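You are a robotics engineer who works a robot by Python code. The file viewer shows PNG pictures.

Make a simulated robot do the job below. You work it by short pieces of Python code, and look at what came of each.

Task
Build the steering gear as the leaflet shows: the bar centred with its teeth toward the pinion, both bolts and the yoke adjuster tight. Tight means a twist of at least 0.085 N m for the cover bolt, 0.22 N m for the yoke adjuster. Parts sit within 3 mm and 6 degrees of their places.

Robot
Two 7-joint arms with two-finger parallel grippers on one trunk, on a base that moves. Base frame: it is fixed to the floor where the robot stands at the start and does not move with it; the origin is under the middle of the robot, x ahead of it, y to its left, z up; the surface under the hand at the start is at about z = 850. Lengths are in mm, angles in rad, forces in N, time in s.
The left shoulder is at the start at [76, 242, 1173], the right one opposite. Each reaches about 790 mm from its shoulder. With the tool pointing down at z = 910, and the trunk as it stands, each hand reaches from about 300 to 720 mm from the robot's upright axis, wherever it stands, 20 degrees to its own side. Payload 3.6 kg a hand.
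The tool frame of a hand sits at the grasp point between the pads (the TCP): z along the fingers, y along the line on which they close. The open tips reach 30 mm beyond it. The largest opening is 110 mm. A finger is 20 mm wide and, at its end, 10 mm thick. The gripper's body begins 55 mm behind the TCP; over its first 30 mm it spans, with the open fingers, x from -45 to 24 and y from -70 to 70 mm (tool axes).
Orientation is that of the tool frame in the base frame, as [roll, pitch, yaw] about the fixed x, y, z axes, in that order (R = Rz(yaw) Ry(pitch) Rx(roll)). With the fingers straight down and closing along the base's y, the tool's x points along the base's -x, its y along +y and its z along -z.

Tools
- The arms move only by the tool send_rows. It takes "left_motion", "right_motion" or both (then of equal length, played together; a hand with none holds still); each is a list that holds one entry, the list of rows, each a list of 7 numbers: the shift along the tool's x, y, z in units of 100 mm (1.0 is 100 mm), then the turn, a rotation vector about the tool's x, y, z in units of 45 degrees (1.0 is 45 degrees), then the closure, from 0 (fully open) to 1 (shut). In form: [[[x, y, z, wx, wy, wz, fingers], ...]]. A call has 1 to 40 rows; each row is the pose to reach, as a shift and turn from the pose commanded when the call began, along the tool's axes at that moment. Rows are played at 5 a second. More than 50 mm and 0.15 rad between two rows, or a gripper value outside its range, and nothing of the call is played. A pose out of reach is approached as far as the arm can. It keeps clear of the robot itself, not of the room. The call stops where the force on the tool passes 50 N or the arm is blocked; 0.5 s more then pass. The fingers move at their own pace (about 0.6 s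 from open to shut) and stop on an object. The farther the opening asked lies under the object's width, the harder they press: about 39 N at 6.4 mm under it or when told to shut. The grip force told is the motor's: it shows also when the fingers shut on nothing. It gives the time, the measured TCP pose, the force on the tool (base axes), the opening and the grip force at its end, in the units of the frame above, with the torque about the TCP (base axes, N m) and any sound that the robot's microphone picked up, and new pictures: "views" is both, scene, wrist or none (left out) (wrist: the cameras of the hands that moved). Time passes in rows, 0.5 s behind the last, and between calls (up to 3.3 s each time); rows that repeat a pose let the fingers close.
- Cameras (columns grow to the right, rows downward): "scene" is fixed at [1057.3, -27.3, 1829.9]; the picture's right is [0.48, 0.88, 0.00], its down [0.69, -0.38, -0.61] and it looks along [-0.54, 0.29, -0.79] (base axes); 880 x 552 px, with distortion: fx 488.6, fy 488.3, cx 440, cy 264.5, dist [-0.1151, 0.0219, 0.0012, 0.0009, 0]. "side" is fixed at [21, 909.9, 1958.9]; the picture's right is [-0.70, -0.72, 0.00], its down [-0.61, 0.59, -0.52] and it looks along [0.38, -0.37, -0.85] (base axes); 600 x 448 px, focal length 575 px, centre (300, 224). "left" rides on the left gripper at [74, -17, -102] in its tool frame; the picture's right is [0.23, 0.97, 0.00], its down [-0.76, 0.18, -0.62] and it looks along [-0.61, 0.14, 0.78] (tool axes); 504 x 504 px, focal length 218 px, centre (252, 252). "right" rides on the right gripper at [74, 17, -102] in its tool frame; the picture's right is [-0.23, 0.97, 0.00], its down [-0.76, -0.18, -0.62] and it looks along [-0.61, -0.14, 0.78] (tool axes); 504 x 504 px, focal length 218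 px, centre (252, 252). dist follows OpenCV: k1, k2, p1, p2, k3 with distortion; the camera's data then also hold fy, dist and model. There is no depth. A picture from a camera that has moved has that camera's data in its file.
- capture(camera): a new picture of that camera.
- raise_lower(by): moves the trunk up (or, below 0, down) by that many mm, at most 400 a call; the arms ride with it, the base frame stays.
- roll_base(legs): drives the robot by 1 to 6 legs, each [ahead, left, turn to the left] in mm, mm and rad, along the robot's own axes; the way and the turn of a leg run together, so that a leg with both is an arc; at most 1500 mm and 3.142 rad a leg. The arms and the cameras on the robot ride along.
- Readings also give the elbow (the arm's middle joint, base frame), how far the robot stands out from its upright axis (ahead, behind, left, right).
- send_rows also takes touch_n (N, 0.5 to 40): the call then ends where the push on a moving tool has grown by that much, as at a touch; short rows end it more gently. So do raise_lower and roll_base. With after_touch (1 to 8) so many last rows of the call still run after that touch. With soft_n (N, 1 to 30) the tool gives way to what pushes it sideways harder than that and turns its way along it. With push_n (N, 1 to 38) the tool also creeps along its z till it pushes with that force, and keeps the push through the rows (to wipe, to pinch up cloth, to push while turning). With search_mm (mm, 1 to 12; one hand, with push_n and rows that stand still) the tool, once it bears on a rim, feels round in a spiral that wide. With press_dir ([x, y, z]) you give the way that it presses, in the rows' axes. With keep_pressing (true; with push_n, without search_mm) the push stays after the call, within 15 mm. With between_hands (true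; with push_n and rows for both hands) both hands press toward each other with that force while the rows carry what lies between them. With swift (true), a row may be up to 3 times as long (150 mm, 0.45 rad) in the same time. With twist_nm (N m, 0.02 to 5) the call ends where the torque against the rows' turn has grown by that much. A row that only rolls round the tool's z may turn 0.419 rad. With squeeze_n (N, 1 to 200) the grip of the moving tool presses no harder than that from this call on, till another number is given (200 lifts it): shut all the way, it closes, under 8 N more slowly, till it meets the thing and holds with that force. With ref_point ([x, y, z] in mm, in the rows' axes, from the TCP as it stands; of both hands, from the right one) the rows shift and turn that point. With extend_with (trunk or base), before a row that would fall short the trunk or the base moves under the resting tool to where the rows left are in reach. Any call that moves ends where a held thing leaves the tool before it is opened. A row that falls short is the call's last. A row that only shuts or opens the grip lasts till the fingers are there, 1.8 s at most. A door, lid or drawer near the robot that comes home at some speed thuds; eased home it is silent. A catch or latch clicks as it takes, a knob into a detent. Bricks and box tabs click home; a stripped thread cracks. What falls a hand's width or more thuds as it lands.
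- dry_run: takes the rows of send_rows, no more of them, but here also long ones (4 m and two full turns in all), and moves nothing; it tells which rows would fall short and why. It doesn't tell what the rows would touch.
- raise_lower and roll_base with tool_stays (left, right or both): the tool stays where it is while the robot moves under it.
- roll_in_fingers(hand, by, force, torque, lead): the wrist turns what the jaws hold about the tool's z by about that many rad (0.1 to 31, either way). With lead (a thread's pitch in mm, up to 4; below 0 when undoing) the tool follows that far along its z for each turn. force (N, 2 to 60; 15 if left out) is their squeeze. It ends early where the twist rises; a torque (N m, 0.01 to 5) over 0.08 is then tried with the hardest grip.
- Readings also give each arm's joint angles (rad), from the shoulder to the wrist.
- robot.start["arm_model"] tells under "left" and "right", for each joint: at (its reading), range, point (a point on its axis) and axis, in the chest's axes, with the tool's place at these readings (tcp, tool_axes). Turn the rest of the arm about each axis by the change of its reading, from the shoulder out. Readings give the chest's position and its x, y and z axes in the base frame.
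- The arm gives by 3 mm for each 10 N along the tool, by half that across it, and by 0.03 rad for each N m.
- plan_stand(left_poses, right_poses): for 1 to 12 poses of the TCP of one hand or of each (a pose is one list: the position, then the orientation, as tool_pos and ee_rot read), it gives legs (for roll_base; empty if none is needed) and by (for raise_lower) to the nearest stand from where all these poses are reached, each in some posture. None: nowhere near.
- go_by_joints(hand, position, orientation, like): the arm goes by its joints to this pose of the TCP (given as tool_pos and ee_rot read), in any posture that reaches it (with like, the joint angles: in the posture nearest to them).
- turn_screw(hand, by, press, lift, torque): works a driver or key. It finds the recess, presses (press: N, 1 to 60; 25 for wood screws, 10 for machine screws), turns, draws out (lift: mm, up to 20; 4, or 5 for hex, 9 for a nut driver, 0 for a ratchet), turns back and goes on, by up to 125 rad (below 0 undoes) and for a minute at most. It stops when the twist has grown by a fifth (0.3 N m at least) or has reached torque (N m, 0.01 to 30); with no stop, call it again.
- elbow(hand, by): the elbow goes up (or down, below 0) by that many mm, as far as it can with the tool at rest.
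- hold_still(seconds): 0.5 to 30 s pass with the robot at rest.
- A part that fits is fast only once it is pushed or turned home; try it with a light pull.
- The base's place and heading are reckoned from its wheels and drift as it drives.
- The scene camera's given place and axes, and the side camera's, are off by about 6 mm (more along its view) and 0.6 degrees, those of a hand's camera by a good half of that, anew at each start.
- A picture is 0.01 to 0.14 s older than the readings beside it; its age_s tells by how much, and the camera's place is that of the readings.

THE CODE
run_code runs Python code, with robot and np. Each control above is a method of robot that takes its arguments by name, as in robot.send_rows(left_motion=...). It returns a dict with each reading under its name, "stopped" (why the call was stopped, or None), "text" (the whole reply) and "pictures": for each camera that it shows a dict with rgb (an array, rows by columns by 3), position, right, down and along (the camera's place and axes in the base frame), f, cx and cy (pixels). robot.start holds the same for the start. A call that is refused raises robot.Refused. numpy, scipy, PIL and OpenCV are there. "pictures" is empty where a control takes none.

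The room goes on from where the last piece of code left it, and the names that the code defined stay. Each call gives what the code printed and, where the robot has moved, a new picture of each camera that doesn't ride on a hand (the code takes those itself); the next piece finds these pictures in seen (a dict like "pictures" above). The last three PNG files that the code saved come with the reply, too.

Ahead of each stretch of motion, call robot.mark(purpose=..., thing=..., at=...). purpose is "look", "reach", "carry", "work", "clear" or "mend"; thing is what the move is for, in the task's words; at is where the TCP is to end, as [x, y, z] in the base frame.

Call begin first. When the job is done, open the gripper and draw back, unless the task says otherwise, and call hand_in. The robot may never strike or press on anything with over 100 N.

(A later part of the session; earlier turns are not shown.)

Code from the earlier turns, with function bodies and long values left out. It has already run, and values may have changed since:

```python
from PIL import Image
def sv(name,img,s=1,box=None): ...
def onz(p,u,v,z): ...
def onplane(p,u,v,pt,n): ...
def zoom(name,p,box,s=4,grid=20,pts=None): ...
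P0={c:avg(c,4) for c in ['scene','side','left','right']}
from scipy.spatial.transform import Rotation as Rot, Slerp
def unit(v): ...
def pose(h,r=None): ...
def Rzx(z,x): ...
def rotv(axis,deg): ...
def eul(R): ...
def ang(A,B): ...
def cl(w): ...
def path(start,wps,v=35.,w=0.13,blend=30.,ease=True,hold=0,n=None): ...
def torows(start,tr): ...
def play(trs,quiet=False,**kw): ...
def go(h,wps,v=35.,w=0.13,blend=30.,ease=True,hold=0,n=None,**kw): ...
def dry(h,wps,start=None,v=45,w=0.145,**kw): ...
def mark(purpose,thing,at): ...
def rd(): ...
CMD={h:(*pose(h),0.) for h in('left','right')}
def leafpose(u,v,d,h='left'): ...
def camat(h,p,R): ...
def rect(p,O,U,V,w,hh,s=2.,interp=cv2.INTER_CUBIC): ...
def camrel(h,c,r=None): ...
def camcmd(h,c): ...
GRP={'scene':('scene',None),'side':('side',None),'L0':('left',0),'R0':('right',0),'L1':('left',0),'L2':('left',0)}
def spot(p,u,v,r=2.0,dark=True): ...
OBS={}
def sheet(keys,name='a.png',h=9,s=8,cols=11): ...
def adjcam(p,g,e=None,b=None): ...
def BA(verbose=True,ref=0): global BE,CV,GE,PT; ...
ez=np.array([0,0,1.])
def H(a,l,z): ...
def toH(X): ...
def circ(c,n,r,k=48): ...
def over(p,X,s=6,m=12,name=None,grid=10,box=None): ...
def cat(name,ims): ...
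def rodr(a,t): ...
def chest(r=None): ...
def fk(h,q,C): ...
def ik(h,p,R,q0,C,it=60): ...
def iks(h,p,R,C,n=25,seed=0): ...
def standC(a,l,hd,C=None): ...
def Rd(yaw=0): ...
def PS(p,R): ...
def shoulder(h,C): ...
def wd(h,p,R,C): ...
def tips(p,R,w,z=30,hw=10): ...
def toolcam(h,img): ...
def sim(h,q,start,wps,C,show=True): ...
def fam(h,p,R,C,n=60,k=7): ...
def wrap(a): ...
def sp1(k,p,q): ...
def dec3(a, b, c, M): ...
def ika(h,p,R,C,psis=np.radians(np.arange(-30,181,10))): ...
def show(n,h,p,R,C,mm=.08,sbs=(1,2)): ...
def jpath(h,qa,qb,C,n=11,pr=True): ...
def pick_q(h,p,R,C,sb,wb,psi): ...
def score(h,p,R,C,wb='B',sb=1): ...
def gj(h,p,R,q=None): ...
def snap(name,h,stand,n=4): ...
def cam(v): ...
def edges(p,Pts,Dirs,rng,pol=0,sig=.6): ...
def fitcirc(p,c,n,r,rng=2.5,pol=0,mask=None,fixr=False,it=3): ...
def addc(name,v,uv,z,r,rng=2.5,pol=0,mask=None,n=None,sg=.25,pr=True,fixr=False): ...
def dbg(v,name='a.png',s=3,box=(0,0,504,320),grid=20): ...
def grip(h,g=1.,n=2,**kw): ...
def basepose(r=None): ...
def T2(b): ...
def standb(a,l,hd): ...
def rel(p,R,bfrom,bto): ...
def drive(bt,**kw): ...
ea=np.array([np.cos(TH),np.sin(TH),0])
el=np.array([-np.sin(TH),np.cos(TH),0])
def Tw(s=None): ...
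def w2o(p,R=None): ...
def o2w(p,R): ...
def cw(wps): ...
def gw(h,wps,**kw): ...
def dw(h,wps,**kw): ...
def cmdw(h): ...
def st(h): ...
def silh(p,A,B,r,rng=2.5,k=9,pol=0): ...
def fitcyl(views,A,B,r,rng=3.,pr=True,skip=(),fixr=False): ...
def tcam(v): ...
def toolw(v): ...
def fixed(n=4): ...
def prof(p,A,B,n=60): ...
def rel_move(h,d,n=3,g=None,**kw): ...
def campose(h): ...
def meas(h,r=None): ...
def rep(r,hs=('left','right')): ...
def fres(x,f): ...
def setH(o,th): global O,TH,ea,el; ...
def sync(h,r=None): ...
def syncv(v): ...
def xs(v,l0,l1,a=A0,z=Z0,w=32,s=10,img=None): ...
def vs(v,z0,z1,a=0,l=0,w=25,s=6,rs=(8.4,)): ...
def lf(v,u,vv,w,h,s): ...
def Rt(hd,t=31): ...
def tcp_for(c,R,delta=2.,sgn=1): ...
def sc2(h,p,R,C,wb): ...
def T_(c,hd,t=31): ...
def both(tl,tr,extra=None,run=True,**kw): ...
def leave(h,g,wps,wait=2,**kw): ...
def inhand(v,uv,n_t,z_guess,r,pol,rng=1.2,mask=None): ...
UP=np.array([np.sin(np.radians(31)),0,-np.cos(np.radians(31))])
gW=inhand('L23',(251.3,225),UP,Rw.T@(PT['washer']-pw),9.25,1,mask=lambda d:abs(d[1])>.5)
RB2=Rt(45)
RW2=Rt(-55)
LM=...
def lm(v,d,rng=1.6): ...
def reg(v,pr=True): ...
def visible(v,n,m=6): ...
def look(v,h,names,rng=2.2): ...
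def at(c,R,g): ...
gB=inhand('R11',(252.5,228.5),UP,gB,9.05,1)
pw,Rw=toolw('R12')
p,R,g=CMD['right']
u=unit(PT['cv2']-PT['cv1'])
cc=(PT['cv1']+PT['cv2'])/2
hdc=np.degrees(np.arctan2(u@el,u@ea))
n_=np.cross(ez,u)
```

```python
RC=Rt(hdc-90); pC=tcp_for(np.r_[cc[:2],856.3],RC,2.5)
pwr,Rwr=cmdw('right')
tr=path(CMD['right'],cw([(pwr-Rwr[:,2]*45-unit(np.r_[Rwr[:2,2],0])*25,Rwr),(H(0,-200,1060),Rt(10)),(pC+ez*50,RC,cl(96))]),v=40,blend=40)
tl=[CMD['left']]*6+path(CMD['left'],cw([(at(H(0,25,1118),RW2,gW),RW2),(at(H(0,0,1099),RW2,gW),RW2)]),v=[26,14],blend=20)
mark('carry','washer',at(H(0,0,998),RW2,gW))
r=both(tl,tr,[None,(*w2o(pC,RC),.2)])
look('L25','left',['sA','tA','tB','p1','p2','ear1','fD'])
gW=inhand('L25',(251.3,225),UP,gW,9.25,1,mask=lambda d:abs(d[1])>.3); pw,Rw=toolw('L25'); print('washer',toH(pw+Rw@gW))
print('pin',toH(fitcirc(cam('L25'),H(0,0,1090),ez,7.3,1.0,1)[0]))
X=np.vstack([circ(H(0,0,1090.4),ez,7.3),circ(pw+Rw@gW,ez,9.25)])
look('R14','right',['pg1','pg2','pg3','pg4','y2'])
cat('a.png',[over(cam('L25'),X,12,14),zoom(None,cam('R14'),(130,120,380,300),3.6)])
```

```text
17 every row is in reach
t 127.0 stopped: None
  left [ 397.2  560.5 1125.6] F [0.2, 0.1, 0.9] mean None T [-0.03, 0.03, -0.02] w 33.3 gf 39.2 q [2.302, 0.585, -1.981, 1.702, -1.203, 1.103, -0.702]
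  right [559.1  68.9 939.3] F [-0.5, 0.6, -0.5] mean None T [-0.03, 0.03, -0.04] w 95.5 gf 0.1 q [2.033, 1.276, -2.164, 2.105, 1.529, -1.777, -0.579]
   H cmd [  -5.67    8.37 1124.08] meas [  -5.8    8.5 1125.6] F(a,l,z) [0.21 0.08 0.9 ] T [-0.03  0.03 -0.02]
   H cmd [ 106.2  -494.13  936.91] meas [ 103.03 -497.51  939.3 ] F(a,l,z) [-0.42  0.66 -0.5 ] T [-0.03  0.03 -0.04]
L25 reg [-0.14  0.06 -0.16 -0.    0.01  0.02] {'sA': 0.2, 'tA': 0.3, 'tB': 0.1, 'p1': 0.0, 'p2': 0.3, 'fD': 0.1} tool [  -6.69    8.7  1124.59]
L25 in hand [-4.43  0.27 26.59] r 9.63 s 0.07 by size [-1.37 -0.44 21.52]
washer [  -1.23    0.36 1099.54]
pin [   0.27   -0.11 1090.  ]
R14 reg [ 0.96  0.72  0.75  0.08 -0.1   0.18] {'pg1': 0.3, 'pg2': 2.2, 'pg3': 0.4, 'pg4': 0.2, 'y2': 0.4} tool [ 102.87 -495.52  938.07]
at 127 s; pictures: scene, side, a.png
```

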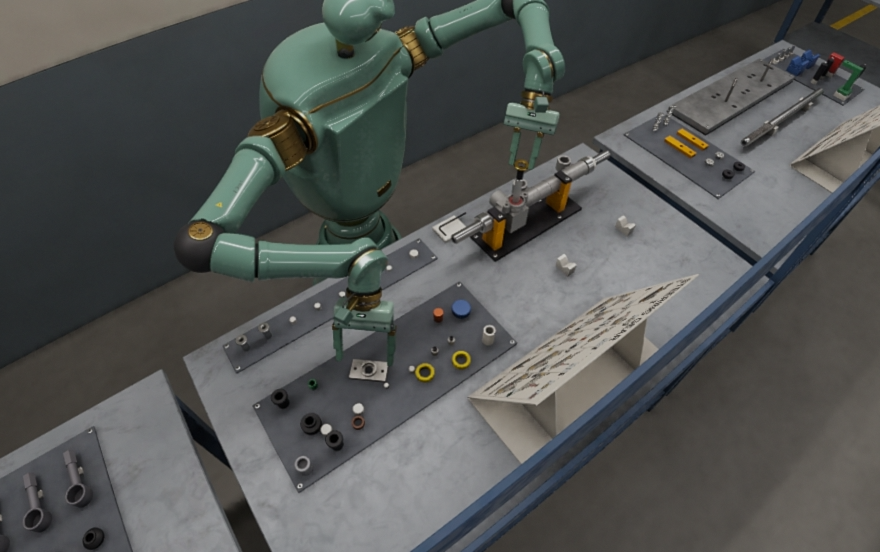

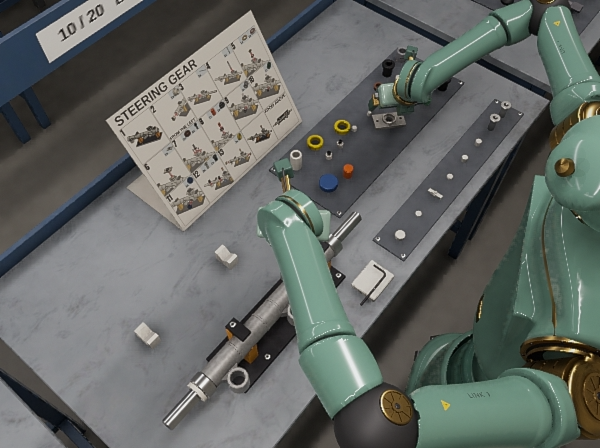

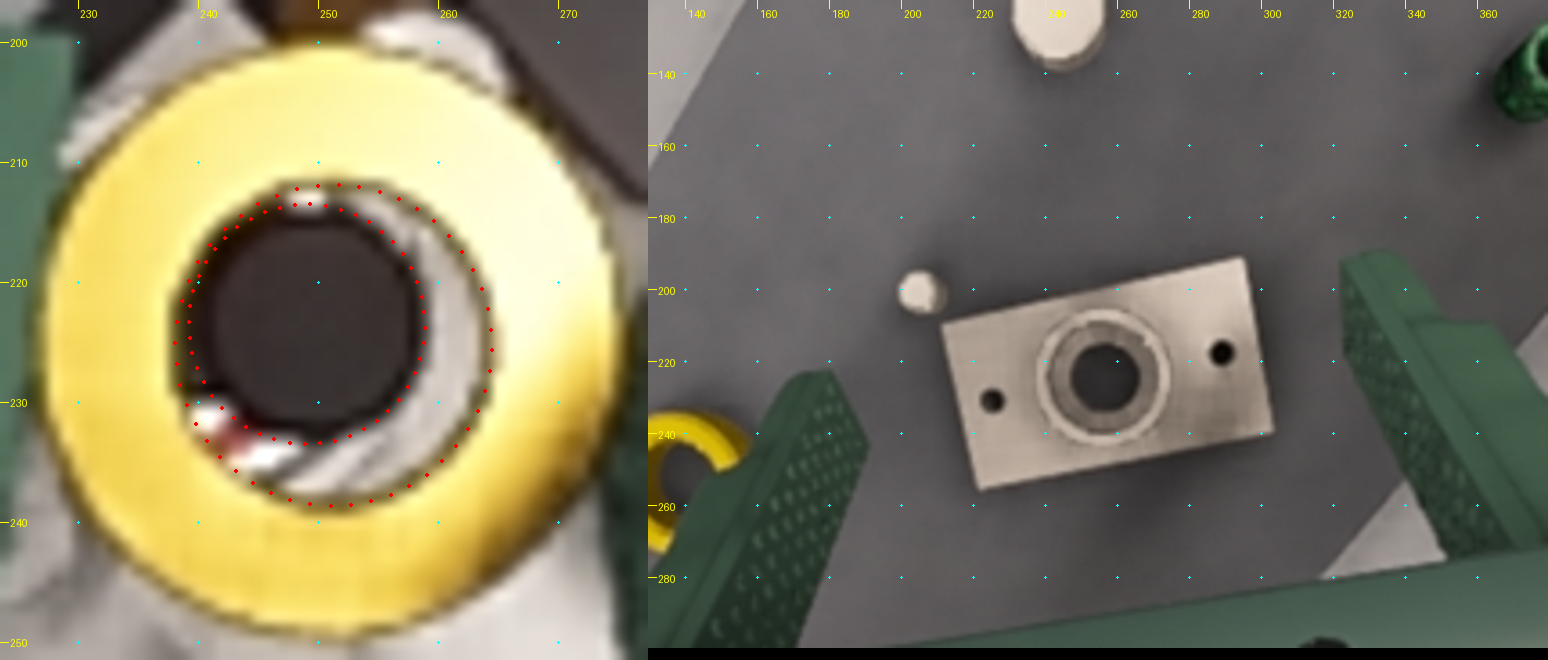

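```python
LM.update(cv1=(3.1,1),cv2=(3.1,1)); OBS.pop(('pg2','R14')); OBS.pop(('y2','R14')); lm('R14',dict(cv2=(225.3,230.7),cv1=(289,217.7))); reg('R14')
syncv('R14'); syncv('L25')
tl=path(CMD['left'],cw([(at(H(.25,-.1,1095),RW2,gW),RW2),(at(H(0,0,998),RW2,gW),RW2)]),v=[4,6],blend=0,ease=False)
tr=path(CMD['right'],cw([(pC+ez*20,RC),(pC,RC,cl(90))]),n=len(tl))
mark('work','washer',at(H(0,0,998),RW2,gW))
r=both(tl,tr,touch_n=5)
look('L26','left',['clR','fD','hR','tA']); pw,Rw=toolw('L26'); print('washer',toH(pw+Rw@gW))
look('R15','right',['pg1','cv1','cv2','pg3'])
cat('a.png',[zoom(None,cam('L26'),(180,165,330,300),5),zoom(None,cam('R15'),(140,150,370,300),4)])
```

```text
R14 reg [ 1.26  1.14  0.6   0.05 -0.11 -0.  ] {'pg1': 0.3, 'pg3': 0.4, 'pg4': 0.1, 'cv2': 0.1, 'cv1': 0.4} tool [ 103.3  -495.21  937.92]
18 every row is in reach
t 131.6 stopped: None
  left [ 398.1  560.3 1023.8] F [0.3, 0.3, 1.1] mean None T [-0.01, 0.05, -0.03] w 33.3 gf 39.0 q [2.129, 0.583, -2.054, 1.772, -1.328, 0.873, -0.585]
  right [563.   73.1 886.5] F [-0.3, 0.5, 0.4] mean None T [0.01, 0.01, 0.0] w 90.7 gf 0.1 q [1.894, 1.218, -2.183, 2.035, 1.381, -1.637, -0.565]
   H cmd [  -5.46    8.26 1023.08] meas [  -4.92    8.2  1023.8 ] F(a,l,z) [0.33 0.26 1.1 ] T [-0.    0.05 -0.03]
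   H cmd [ 106.2  -494.13  886.91] meas [ 107.35 -493.74  886.5 ] F(a,l,z) [-0.24  0.53  0.4 ] T [0.01 0.01 0.  ]
L26 reg [-0.47 -0.44 -0.33  0.03  0.03  0.  ] {'clR': 0.2, 'fD': 0.2, 'hR': 0.1, 'tA': 0.2} tool [  -4.64    8.02 1023.34]
washer [  0.9   -0.18 998.26]
R15 reg [ 1.32 -0.06  0.84 -0.04 -0.12 -0.05] {'pg1': 0.4, 'cv1': 0.7, 'cv2': 0.1, 'pg3': 0.5} tool [ 106.59 -493.24  887.37]
at 132 s; pictures: scene, side, a.png
```

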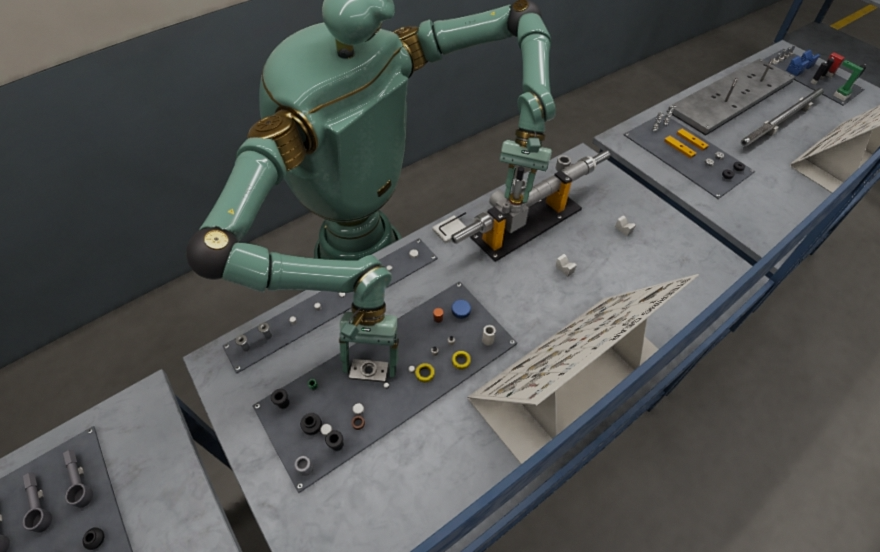

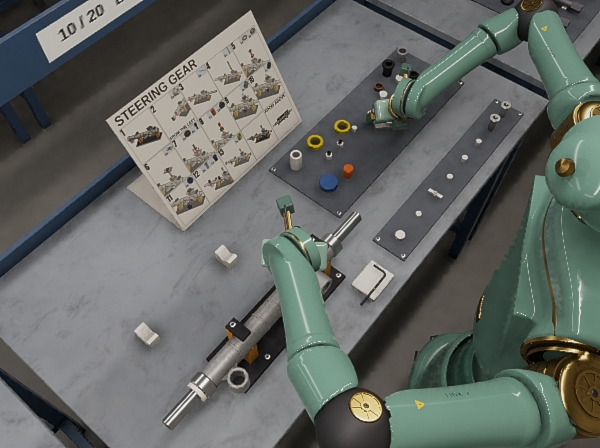

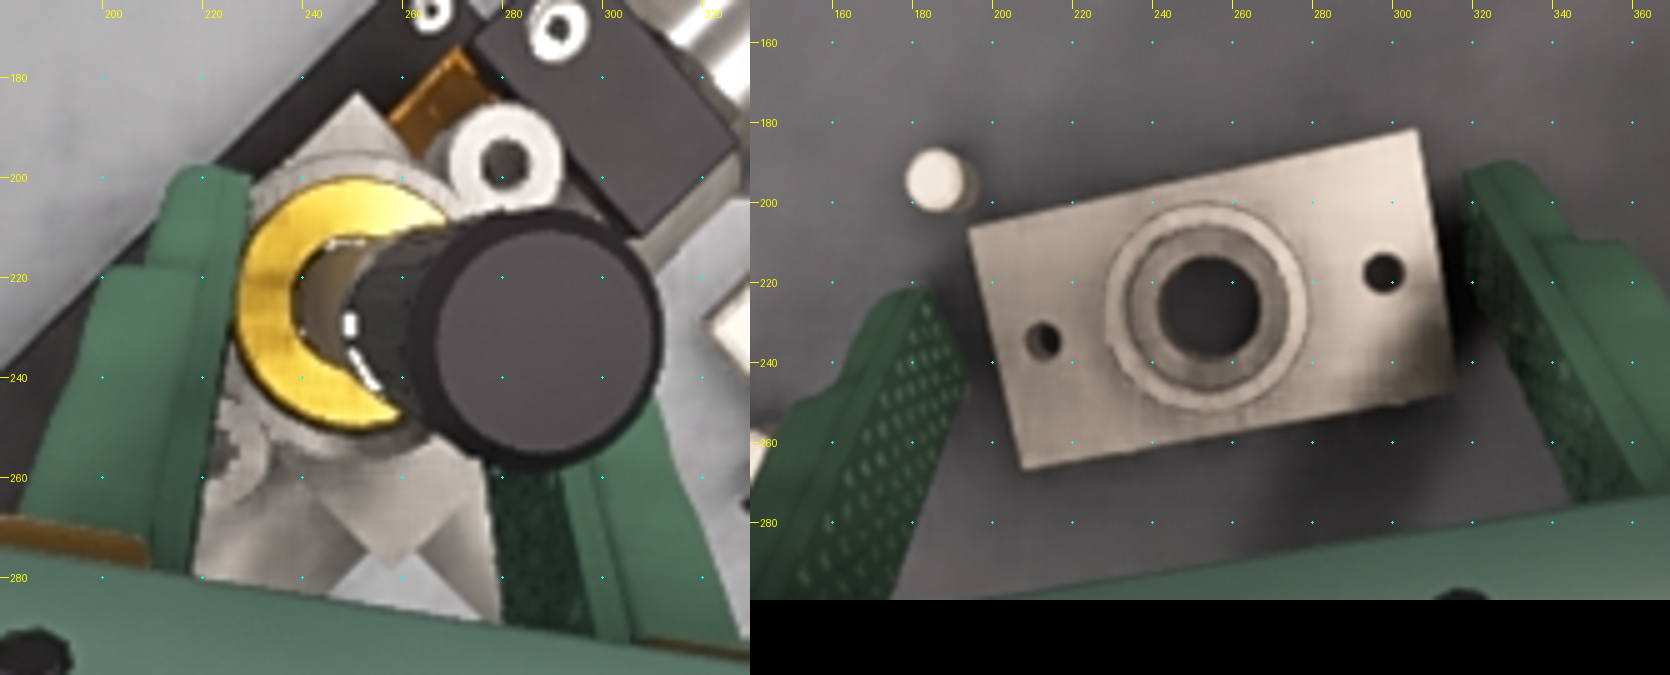

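```python
mark('reach','cover',pC)
r=play({'left':[(*CMD['left'][:2],cl(48))],'right':[(*CMD['right'][:2],1.)]}); st('left'); st('right')
look('L27','left',['clR','fD','hR','tA'])
for z in(988,991,994): c,r_,s=fitcirc(cam('L27'),H(0,0,z),ez,17,1.2,-1,mask=lambda d:d@RW2[:,1]<.2); print(z,toH(c),r_,s)
pw,Rw=toolw('L26'); print('before',fitcirc(cam('L26'),pw+Rw@gW,ez,17,1.2,-1,mask=lambda d:d@RW2[:,1]<.2 and abs(d@RW2[:,1])<.8))
look('R16','right',['pg1','pg3'])
cat('a.png',[zoom(None,cam('L27'),(200,175,300,275),7),zoom(None,cam('R16'),(140,150,370,300),4)])
```

```text
t 132.7 stopped: None
  left [ 397.6  560.2 1023.6] F [-0.9, 0.2, 1.2] mean [-0.11, -0.16, 0.18] T [-0.02, -0.02, -0.01] w 48.5 gf 0.1 q [2.129, 0.585, -2.054, 1.775, -1.33, 0.871, -0.583]
  right [563.3  73.4 886.1] F [0.0, 0.2, 1.1] mean [-0.17, -0.12, 0.41] T [0.02, -0.02, -0.02] w 76.8 gf 39.5 q [1.892, 1.216, -2.182, 2.033, 1.381, -1.637, -0.565]
   H cmd [  -5.46    8.26 1023.08] meas [  -5.43    8.16 1023.6 ] F(a,l,z) [-0.87  0.31  1.2 ] T [-0.02 -0.02 -0.01]
   H cmd [ 106.2  -494.13  886.91] meas [ 107.68 -493.48  886.1 ] F(a,l,z) [0.02 0.2  1.1 ] T [ 0.02 -0.02 -0.02]
L27 reg [-0.42 -0.41 -0.51  0.02  0.02 -0.01] {'clR': 0.2, 'fD': 0.3, 'hR': 0.2, 'tA': 0.2} tool [  -5.06    7.98 1022.87]
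988 [  0.04  -0.13 988.  ] 17.10467396490433 0.09252300245254058
991 [  0.31   0.05 991.  ] 16.787633163408014 0.09079199736212082
994 [  0.59   0.23 994.  ] 16.470574680539233 0.08916650171604176
before (array([405.22, 550.86, 998.26]), np.float64(16.822836111285504), np.float64(0.07048797319186104))
R16 reg [ 0.93 -0.21  1.75 -0.03 -0.08  0.01] {'pg1': 0.1, 'pg3': 0.1} tool [ 106.37 -493.01  887.87]
at 133 s; pictures: scene, side, a.png
```

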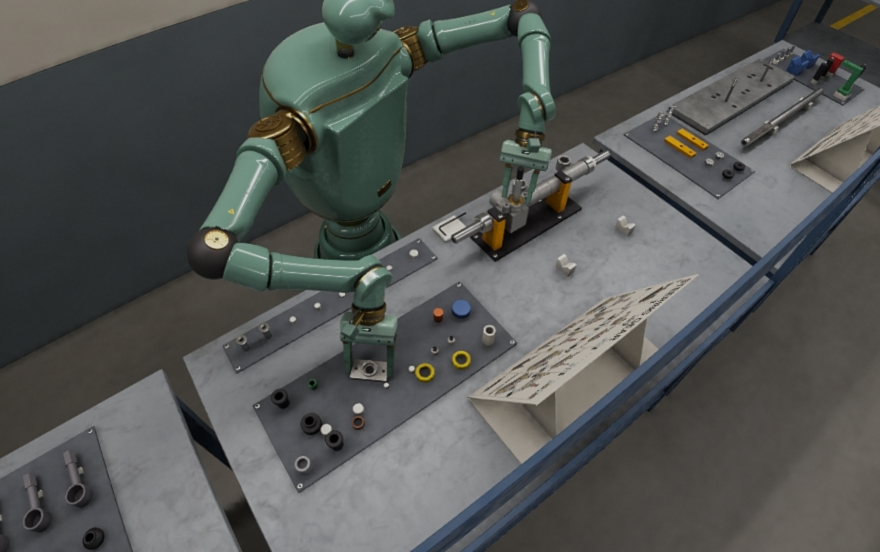

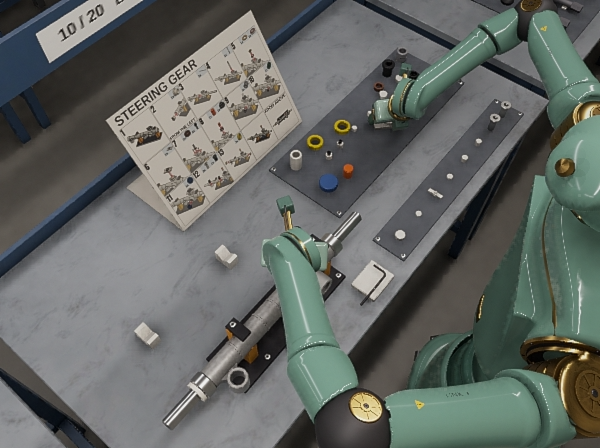

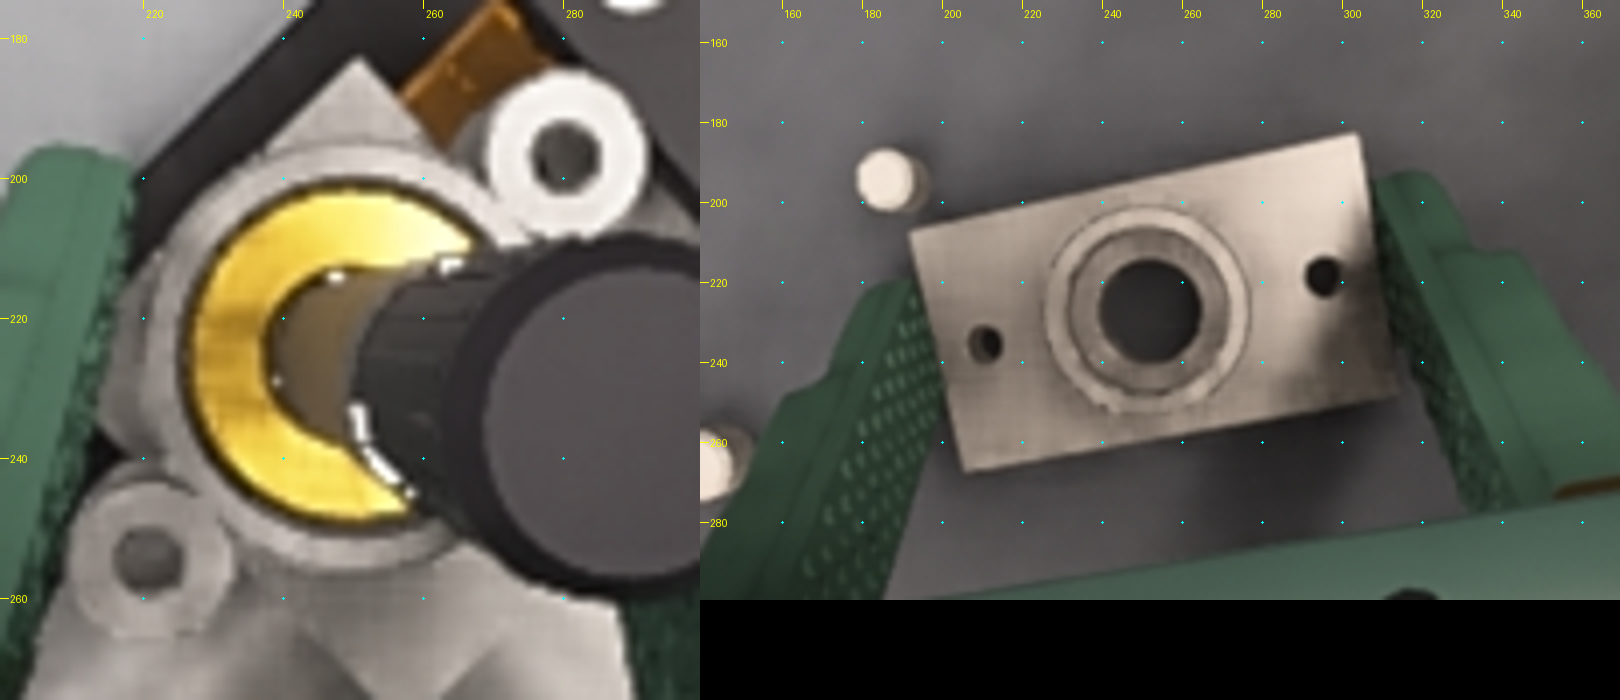

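```python
def cover_inhand(v,zp,uv1=(295.5,218.5),uv2=(210.7,235.3)):
    tc=tcam(v); a=fitcirc(tc,onplane(tc,*uv1,zp,UP),UP,3.2,1.2,1)[0]; b=fitcirc(tc,onplane(tc,*uv2,zp,UP),UP,3.2,1.2,1)[0]
    d=np.linalg.norm(a-b); m=(a+b)/2; m=tc['position']+(m-tc['position'])*60./d; u=unit(a-b); hT=np.array([np.cos(np.radians(31)),0,np.sin(np.radians(31))])
    yaw=np.degrees(np.arctan2(u@hT,u[1])); print(v,'cover centre',m,'spacing %.2f yaw %.2f'%(d,yaw)); return m,yaw
pw,Rw=toolw('R16'); gC,yawC=cover_inhand('R16',Rw.T@(cc-pw))
syncv('R16'); syncv('L27')
RC2=Rt(0)
pwl,Rwl=cmdw('left'); pwr,Rwr=cmdw('right'); RL3=Rt(-70,35)
tl=path(CMD['left'],cw([(pwl-Rwl[:,2]*45-unit(np.r_[Rwl[:2,2],0])*25,Rwl),(H(-50,175,1100),RL3)]),v=30,blend=30)
tr=path(CMD['right'],cw([(pwr+ez*60,Rwr),(H(20,-170,1150),Rt(-8)),(at(H(0,-10,1122),RC2,gC),RC2),(at(H(0,0,1103.5),RC2,gC),RC2)]),v=[20,38,28,12],blend=40)
mark('carry','cover',at(H(0,0,998),RC2,gC))
r=both(tl,tr)
look('R17','right',['clL','fB','ear1','ear2','sA','fD','sB'])
gC,yawC=cover_inhand('R17',gC); pw,Rw=toolw('R17'); print('cover',toH(pw+Rw@gC),np.degrees(Rot.from_matrix(Rw@RC2.T).as_rotvec()))
X=np.vstack([circ(H(0,0,1090.4),ez,7.3),circ(pw+Rw@gC,ez,9.3)])
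look('L28','left',['sA','tA','tB','p1','ear1','fD'])
cat('a.png',[over(cam('R17'),X,6,55),zoom(None,cam('L28'),(200,0,450,200),3.3)])
```

```text
R16 cover centre [-3.7  -0.27 25.08] spacing 60.82 yaw -0.02
23 every row is in reach
t 135.0 stopped: stopped in row 10 (right hand): the held thing left the tool; the commanded pose is now the measured one
  left [ 340.4  711.3 1097.1] F [0.2, -0.3, 0.5] mean None T [0.03, 0.04, -0.01] w 48.5 gf 0.0 q [2.183, 0.895, -1.995, 1.522, -1.166, 1.45, -1.527]
  right [ 520.8  185.6 1021.8] F [0.5, 0.3, -0.7] mean None T [0.0, 0.01, -0.02] w 27.0 gf 0.0 q [2.147, 0.998, -2.021, 2.206, 1.864, -1.972, -0.449]
   | heard: thud
   H cmd [ -46.85  165.04 1097.15] meas [ -46.27  164.47 1097.1 ] F(a,l,z) [ 0.16 -0.32  0.5 ] T [ 0.03  0.04 -0.01]
   H cmd [  75.79 -375.78 1021.36] meas [  77.33 -377.4  1021.8 ] F(a,l,z) [ 0.53  0.24 -0.7 ] T [ 0.    0.01 -0.02]
R17 reg [ 0.33  0.56  0.57  0.11 -0.06  0.  ] {'sB': 0.1} tool [  76.46 -374.19 1021.75]
R17 cover centre [-3.53 -0.08 24.77] spacing 60.14 yaw -0.19
cover [  84.92 -378.99  998.7 ] [ -0.25   0.05 -29.43]
L28 reg [-0.8   1.62  2.09  0.12 -0.17 -0.08] {'sA': 1.9, 'tA': 0.6, 'tB': 0.5, 'p1': 0.4, 'ear1': 0.6, 'fD': 7.9} tool [ -46.6   167.25 1098.61]
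at 135 s; pictures: scene, side
```

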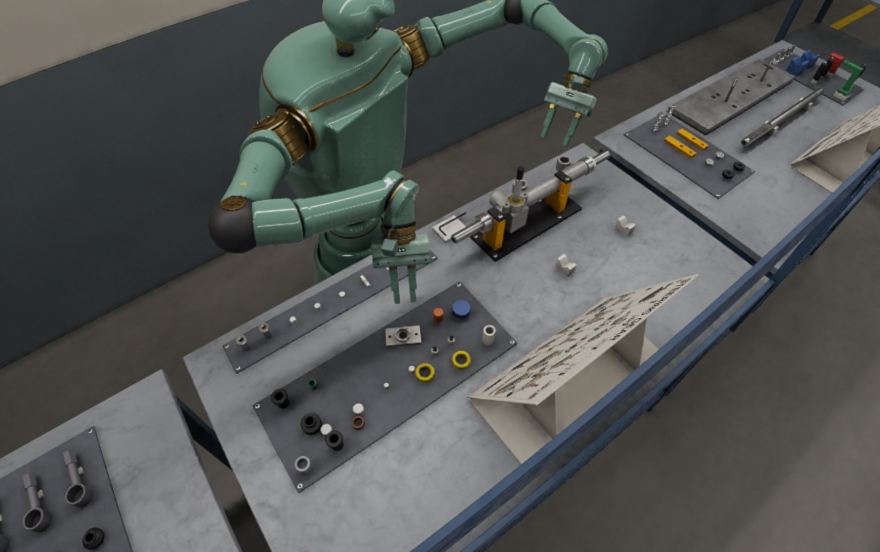

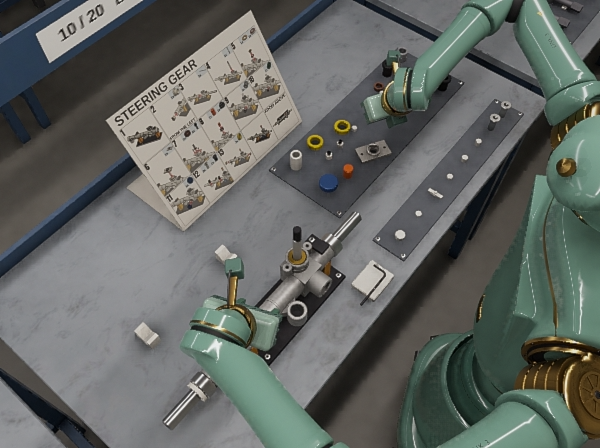

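```python
for k in [k for k in OBS if k[1] in('R17','L28')]: OBS.pop(k)
for v in('R14','R15'):
    for n in('cv1','cv2'): pass
CV.pop('R17',None); CV.pop('L28',None); fixed(6)
zoom('a.png',cam('R17'),(0,0,504,320),3)
cat('b.png',[zoom(None,P0['scene'],(330,290,500,420),4.5,0),zoom(None,cam('sc'),(330,290,500,420),4.5,0)])
```

```text
at 135 s; pictures: a.png, b.png
```

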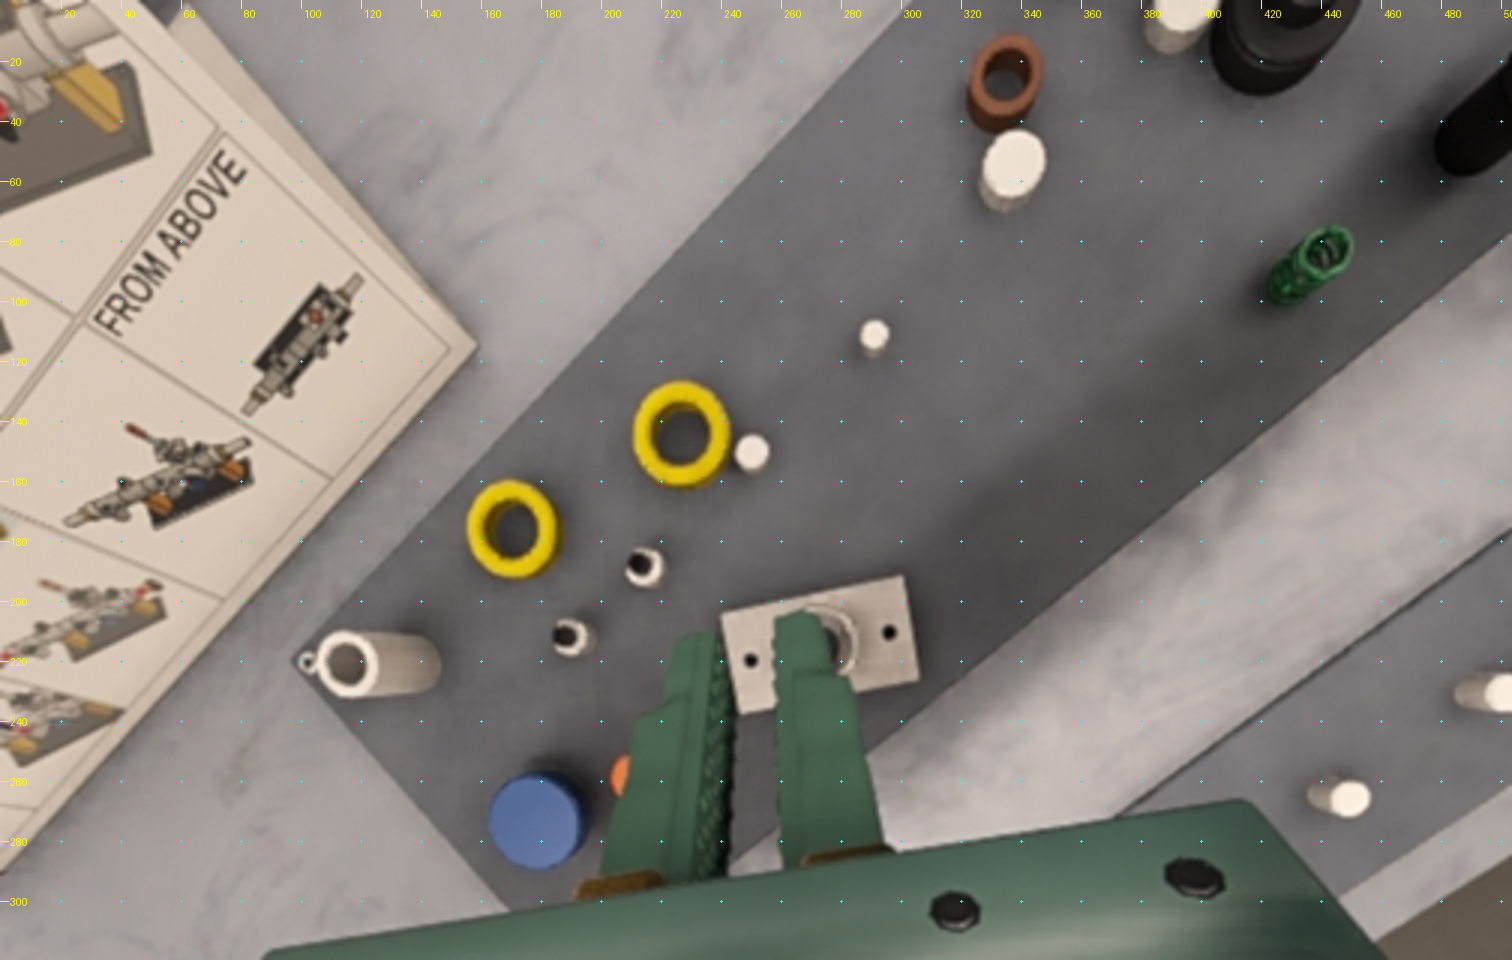

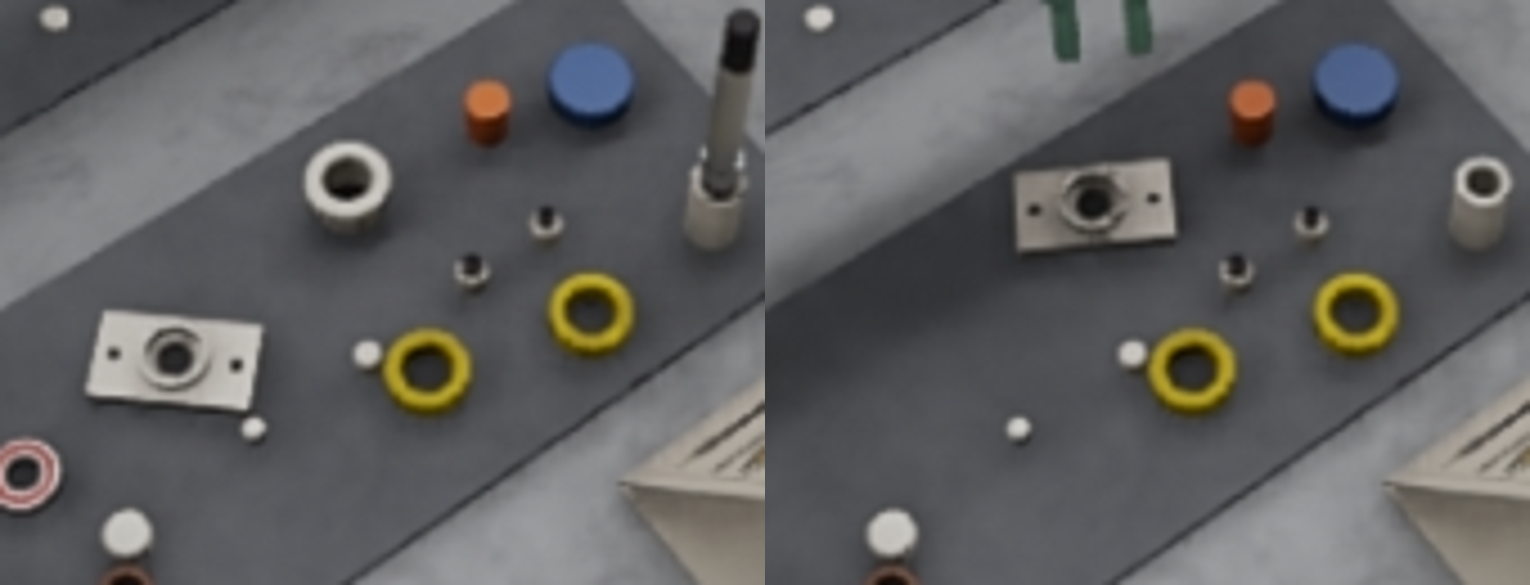

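```python
import inspect
for k in ['cv1','cv2']:
    LM.pop(k,None)
    for kk in [kk for kk in OBS if kk[0]==k]: pass
print({k:LM[k] for k in LM})
print(GRP.get('R17'))
c=look('R17','right',['pg1','pg2','pg3','y1','y2','p3','blue','orange','p1','p2','p4','p5','pg4'])
zoom('a.png',c,(130,100,420,330),s=4)
sv('b.png',c) if False else None
Image.fromarray(c['rgb']).resize((1008,1008)).save('b.png')
```

```text
{'fA': (5, -1), 'fB': (5, -1), 'fC': (5, -1), 'fD': (5, -1), 'clR': (5, -1), 'clL': (5, -1), 'hR': (3.3, 1), 'hL': (3.3, 1), 'ear1': (18.6, -1), 'ear2': (18.6, -1), 'sA': (4.4, -1), 'sB': (4.4, -1), 'sC': (4.4, -1), 'tA': (4.4, -1), 'tB': (4.4, -1), 'tC': (4.4, -1), 'tD': (4.4, -1), 'p1': (11, -1), 'p2': (7, -1), 'p3': (7, -1), 'p4': (7, -1), 'p5': (7, -1), 'pg1': (5.05, -1), 'pg2': (6.6, -1), 'pg3': (10.9, -1), 'pg4': (10.9, -1), 'orange': (11, -1), 'blue': (20, -1), 'y1': (20, -1), 'y2': (20, -1)}
('right', 3)
R17 reg [ 0.1   1.19  0.3  -0.02 -0.09  0.05] {'pg1': 0.6, 'pg2': 0.5, 'pg3': 0.8, 'y1': 0.4, 'y2': 0.2, 'blue': 0.6, 'orange': 0.2} tool [  76.31 -373.84 1021.44]
at 135 s; pictures: a.png, b.png
```

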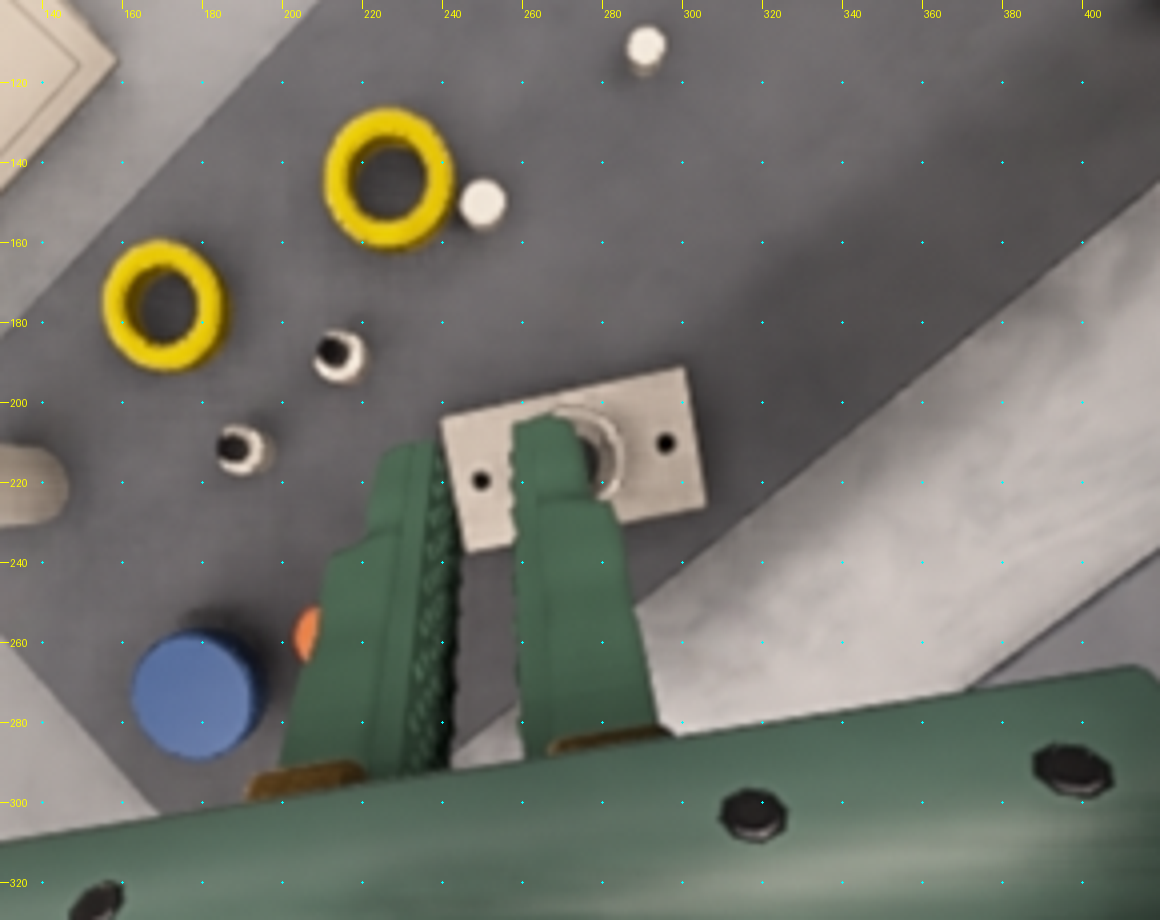

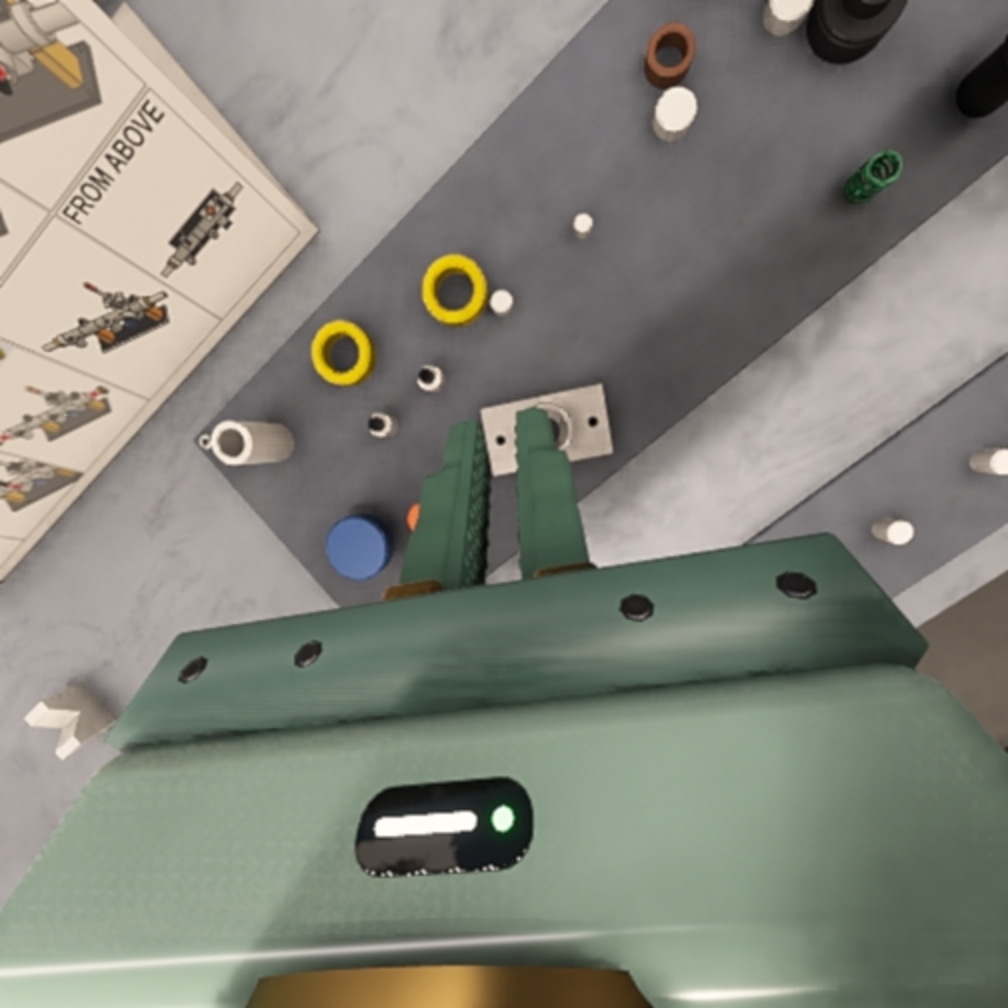

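```python
c=cam('R17')
hs=[]
for uv in [(249.7,219.7),(296,210.3)]:
    p0=onz(c,*uv,862.2); p1,rr,s=fitcirc(c,p0,ez,3.3,1.5,1); print(toH(p1),rr,s); hs.append(p1)
print(np.linalg.norm(hs[0]-hs[1]))
cor=[onz(c,*uv,862.2) for uv in [(239.5,203.7),(300.5,191),(306,225.3),(246,237.3)]]
for x in cor: print(toH(x))
print([np.linalg.norm(cor[i]-cor[(i+1)%4]) for i in range(4)])
cc=(hs[0]+hs[1])/2; d=unit(hs[1]-hs[0]); print(toH(cc),toH(np.mean(cor,0)),np.degrees(np.arctan2(d@el,d@ea)))
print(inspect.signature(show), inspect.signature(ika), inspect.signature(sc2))
C=chest()
for yaw in [-30,0,30,55,90,150,180,235,270]:
    show('cover %d'%yaw,'right',w2o(np.r_[cc[:2],885.5],Rd(yaw))[0],w2o(cc,Rd(yaw))[1],C)
for yaw in [0,45,90,135,180,270]:
    show('pin %d'%yaw,'right',*w2o(H(0,0,1130),Rd(yaw)),C)
    show('pinlow %d'%yaw,'right',*w2o(H(0,0,1038),Rd(yaw)),C)
```

```text
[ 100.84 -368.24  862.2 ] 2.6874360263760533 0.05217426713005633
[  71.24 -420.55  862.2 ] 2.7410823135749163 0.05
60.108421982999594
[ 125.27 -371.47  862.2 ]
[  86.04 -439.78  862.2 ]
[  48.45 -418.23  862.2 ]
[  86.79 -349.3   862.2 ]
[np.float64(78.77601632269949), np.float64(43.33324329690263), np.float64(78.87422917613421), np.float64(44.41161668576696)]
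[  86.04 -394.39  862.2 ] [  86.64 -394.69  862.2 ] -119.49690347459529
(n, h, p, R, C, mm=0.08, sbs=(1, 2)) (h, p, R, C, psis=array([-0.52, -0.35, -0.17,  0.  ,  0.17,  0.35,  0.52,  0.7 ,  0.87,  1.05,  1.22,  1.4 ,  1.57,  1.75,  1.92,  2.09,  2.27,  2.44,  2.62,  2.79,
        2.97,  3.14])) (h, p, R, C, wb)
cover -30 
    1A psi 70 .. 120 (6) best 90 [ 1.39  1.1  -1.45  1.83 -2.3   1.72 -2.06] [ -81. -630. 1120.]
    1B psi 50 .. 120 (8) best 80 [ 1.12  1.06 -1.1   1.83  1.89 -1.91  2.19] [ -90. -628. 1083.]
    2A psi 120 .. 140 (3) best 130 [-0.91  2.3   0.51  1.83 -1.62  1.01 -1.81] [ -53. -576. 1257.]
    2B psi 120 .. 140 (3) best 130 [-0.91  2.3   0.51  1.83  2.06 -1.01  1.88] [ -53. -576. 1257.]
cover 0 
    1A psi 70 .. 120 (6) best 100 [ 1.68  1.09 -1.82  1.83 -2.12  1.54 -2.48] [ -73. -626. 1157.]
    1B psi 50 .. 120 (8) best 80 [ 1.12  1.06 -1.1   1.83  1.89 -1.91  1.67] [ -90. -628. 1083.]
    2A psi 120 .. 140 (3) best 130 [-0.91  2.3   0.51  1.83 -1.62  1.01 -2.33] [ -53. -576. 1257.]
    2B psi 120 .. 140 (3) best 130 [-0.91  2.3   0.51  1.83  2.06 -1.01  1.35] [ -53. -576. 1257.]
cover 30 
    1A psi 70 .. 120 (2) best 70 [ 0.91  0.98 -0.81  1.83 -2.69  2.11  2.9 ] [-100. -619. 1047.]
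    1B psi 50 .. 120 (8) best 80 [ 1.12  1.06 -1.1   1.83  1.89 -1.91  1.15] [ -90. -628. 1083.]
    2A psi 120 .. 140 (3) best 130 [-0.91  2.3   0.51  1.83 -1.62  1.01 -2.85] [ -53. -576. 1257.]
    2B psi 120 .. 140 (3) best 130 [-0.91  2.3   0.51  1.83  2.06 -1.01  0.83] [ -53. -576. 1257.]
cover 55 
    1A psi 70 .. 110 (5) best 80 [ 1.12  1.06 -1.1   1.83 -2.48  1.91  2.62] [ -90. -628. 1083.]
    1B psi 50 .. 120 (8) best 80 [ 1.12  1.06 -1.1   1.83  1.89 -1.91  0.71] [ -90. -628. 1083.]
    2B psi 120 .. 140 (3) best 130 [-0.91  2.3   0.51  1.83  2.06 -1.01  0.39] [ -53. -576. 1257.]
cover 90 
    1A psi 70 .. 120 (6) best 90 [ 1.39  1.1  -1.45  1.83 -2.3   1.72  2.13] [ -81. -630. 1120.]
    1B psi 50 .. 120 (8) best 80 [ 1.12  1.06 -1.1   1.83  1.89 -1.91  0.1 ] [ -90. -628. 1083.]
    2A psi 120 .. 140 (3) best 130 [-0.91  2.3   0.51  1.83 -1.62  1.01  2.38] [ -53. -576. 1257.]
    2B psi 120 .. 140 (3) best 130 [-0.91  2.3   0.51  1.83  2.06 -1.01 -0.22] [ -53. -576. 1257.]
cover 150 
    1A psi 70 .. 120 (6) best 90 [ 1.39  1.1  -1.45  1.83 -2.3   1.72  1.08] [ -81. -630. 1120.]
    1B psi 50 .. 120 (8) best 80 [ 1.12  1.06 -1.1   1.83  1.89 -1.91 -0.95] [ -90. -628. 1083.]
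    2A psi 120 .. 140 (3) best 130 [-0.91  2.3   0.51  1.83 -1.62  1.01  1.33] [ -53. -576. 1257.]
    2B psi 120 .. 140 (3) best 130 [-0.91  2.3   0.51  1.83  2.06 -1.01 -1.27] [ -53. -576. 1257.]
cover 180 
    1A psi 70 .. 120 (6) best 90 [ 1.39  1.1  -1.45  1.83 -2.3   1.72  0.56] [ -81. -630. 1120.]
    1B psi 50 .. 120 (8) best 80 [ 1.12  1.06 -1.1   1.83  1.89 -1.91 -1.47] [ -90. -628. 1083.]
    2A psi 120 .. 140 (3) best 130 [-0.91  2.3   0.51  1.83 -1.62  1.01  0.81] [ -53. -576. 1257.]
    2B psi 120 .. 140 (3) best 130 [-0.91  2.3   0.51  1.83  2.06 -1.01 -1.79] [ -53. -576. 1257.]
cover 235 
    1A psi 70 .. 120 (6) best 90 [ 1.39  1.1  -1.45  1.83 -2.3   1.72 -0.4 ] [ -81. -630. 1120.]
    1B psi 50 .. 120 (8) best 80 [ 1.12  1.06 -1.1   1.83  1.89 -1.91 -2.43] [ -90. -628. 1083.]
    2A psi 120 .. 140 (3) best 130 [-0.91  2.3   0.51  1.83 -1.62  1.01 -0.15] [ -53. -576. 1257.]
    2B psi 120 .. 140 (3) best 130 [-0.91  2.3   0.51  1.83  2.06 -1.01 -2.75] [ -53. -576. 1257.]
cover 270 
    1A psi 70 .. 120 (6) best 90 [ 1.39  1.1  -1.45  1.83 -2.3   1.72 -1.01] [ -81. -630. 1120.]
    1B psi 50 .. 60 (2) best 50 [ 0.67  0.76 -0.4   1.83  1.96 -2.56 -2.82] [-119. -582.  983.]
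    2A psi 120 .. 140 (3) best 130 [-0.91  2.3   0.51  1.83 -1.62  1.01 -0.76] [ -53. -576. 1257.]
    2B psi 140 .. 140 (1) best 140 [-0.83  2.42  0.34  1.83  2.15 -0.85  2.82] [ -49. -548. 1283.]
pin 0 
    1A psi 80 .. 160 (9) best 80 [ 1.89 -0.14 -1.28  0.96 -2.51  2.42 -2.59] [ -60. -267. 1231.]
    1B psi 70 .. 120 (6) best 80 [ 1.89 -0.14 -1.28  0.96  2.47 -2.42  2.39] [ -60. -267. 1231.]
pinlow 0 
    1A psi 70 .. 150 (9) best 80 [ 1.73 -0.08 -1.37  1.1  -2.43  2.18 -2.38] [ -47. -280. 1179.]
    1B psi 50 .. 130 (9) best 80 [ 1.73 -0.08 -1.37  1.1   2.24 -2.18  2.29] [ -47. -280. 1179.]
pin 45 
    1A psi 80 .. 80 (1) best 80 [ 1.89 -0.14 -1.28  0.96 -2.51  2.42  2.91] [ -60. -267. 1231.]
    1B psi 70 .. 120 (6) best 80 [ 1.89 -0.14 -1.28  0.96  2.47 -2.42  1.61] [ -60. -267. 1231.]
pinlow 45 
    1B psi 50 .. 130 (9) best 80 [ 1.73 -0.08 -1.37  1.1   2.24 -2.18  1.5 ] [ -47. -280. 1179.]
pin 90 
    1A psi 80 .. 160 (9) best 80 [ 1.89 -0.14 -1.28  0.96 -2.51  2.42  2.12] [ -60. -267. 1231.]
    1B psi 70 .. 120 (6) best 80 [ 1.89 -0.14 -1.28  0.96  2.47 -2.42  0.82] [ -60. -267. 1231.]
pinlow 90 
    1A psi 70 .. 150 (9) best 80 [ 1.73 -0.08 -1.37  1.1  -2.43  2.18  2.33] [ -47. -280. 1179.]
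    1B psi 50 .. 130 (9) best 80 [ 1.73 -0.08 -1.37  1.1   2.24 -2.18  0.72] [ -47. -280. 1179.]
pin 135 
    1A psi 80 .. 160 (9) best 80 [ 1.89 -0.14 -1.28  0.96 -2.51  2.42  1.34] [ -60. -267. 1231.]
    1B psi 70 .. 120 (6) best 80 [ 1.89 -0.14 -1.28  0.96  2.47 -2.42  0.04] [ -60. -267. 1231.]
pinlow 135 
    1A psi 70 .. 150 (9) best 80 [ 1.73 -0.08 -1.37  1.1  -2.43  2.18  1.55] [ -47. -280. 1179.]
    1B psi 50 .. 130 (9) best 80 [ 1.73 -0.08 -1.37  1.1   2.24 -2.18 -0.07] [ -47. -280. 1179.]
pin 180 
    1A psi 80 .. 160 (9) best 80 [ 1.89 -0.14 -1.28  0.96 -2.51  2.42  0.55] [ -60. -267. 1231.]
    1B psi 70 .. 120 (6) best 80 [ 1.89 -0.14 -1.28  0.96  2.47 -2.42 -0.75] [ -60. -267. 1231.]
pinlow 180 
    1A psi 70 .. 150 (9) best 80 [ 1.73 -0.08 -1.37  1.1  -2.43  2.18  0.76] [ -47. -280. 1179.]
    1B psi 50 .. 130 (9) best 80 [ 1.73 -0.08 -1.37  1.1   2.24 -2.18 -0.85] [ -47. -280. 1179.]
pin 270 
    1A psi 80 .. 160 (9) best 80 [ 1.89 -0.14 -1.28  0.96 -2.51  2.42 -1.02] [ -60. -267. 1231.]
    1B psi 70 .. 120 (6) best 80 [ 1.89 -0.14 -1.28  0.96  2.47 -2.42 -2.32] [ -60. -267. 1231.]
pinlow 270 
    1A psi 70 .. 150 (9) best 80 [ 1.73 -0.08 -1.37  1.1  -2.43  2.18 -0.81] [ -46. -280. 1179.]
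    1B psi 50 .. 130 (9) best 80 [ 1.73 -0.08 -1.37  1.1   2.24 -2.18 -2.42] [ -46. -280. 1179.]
at 135 s; pictures: none, as the robot has not moved
```

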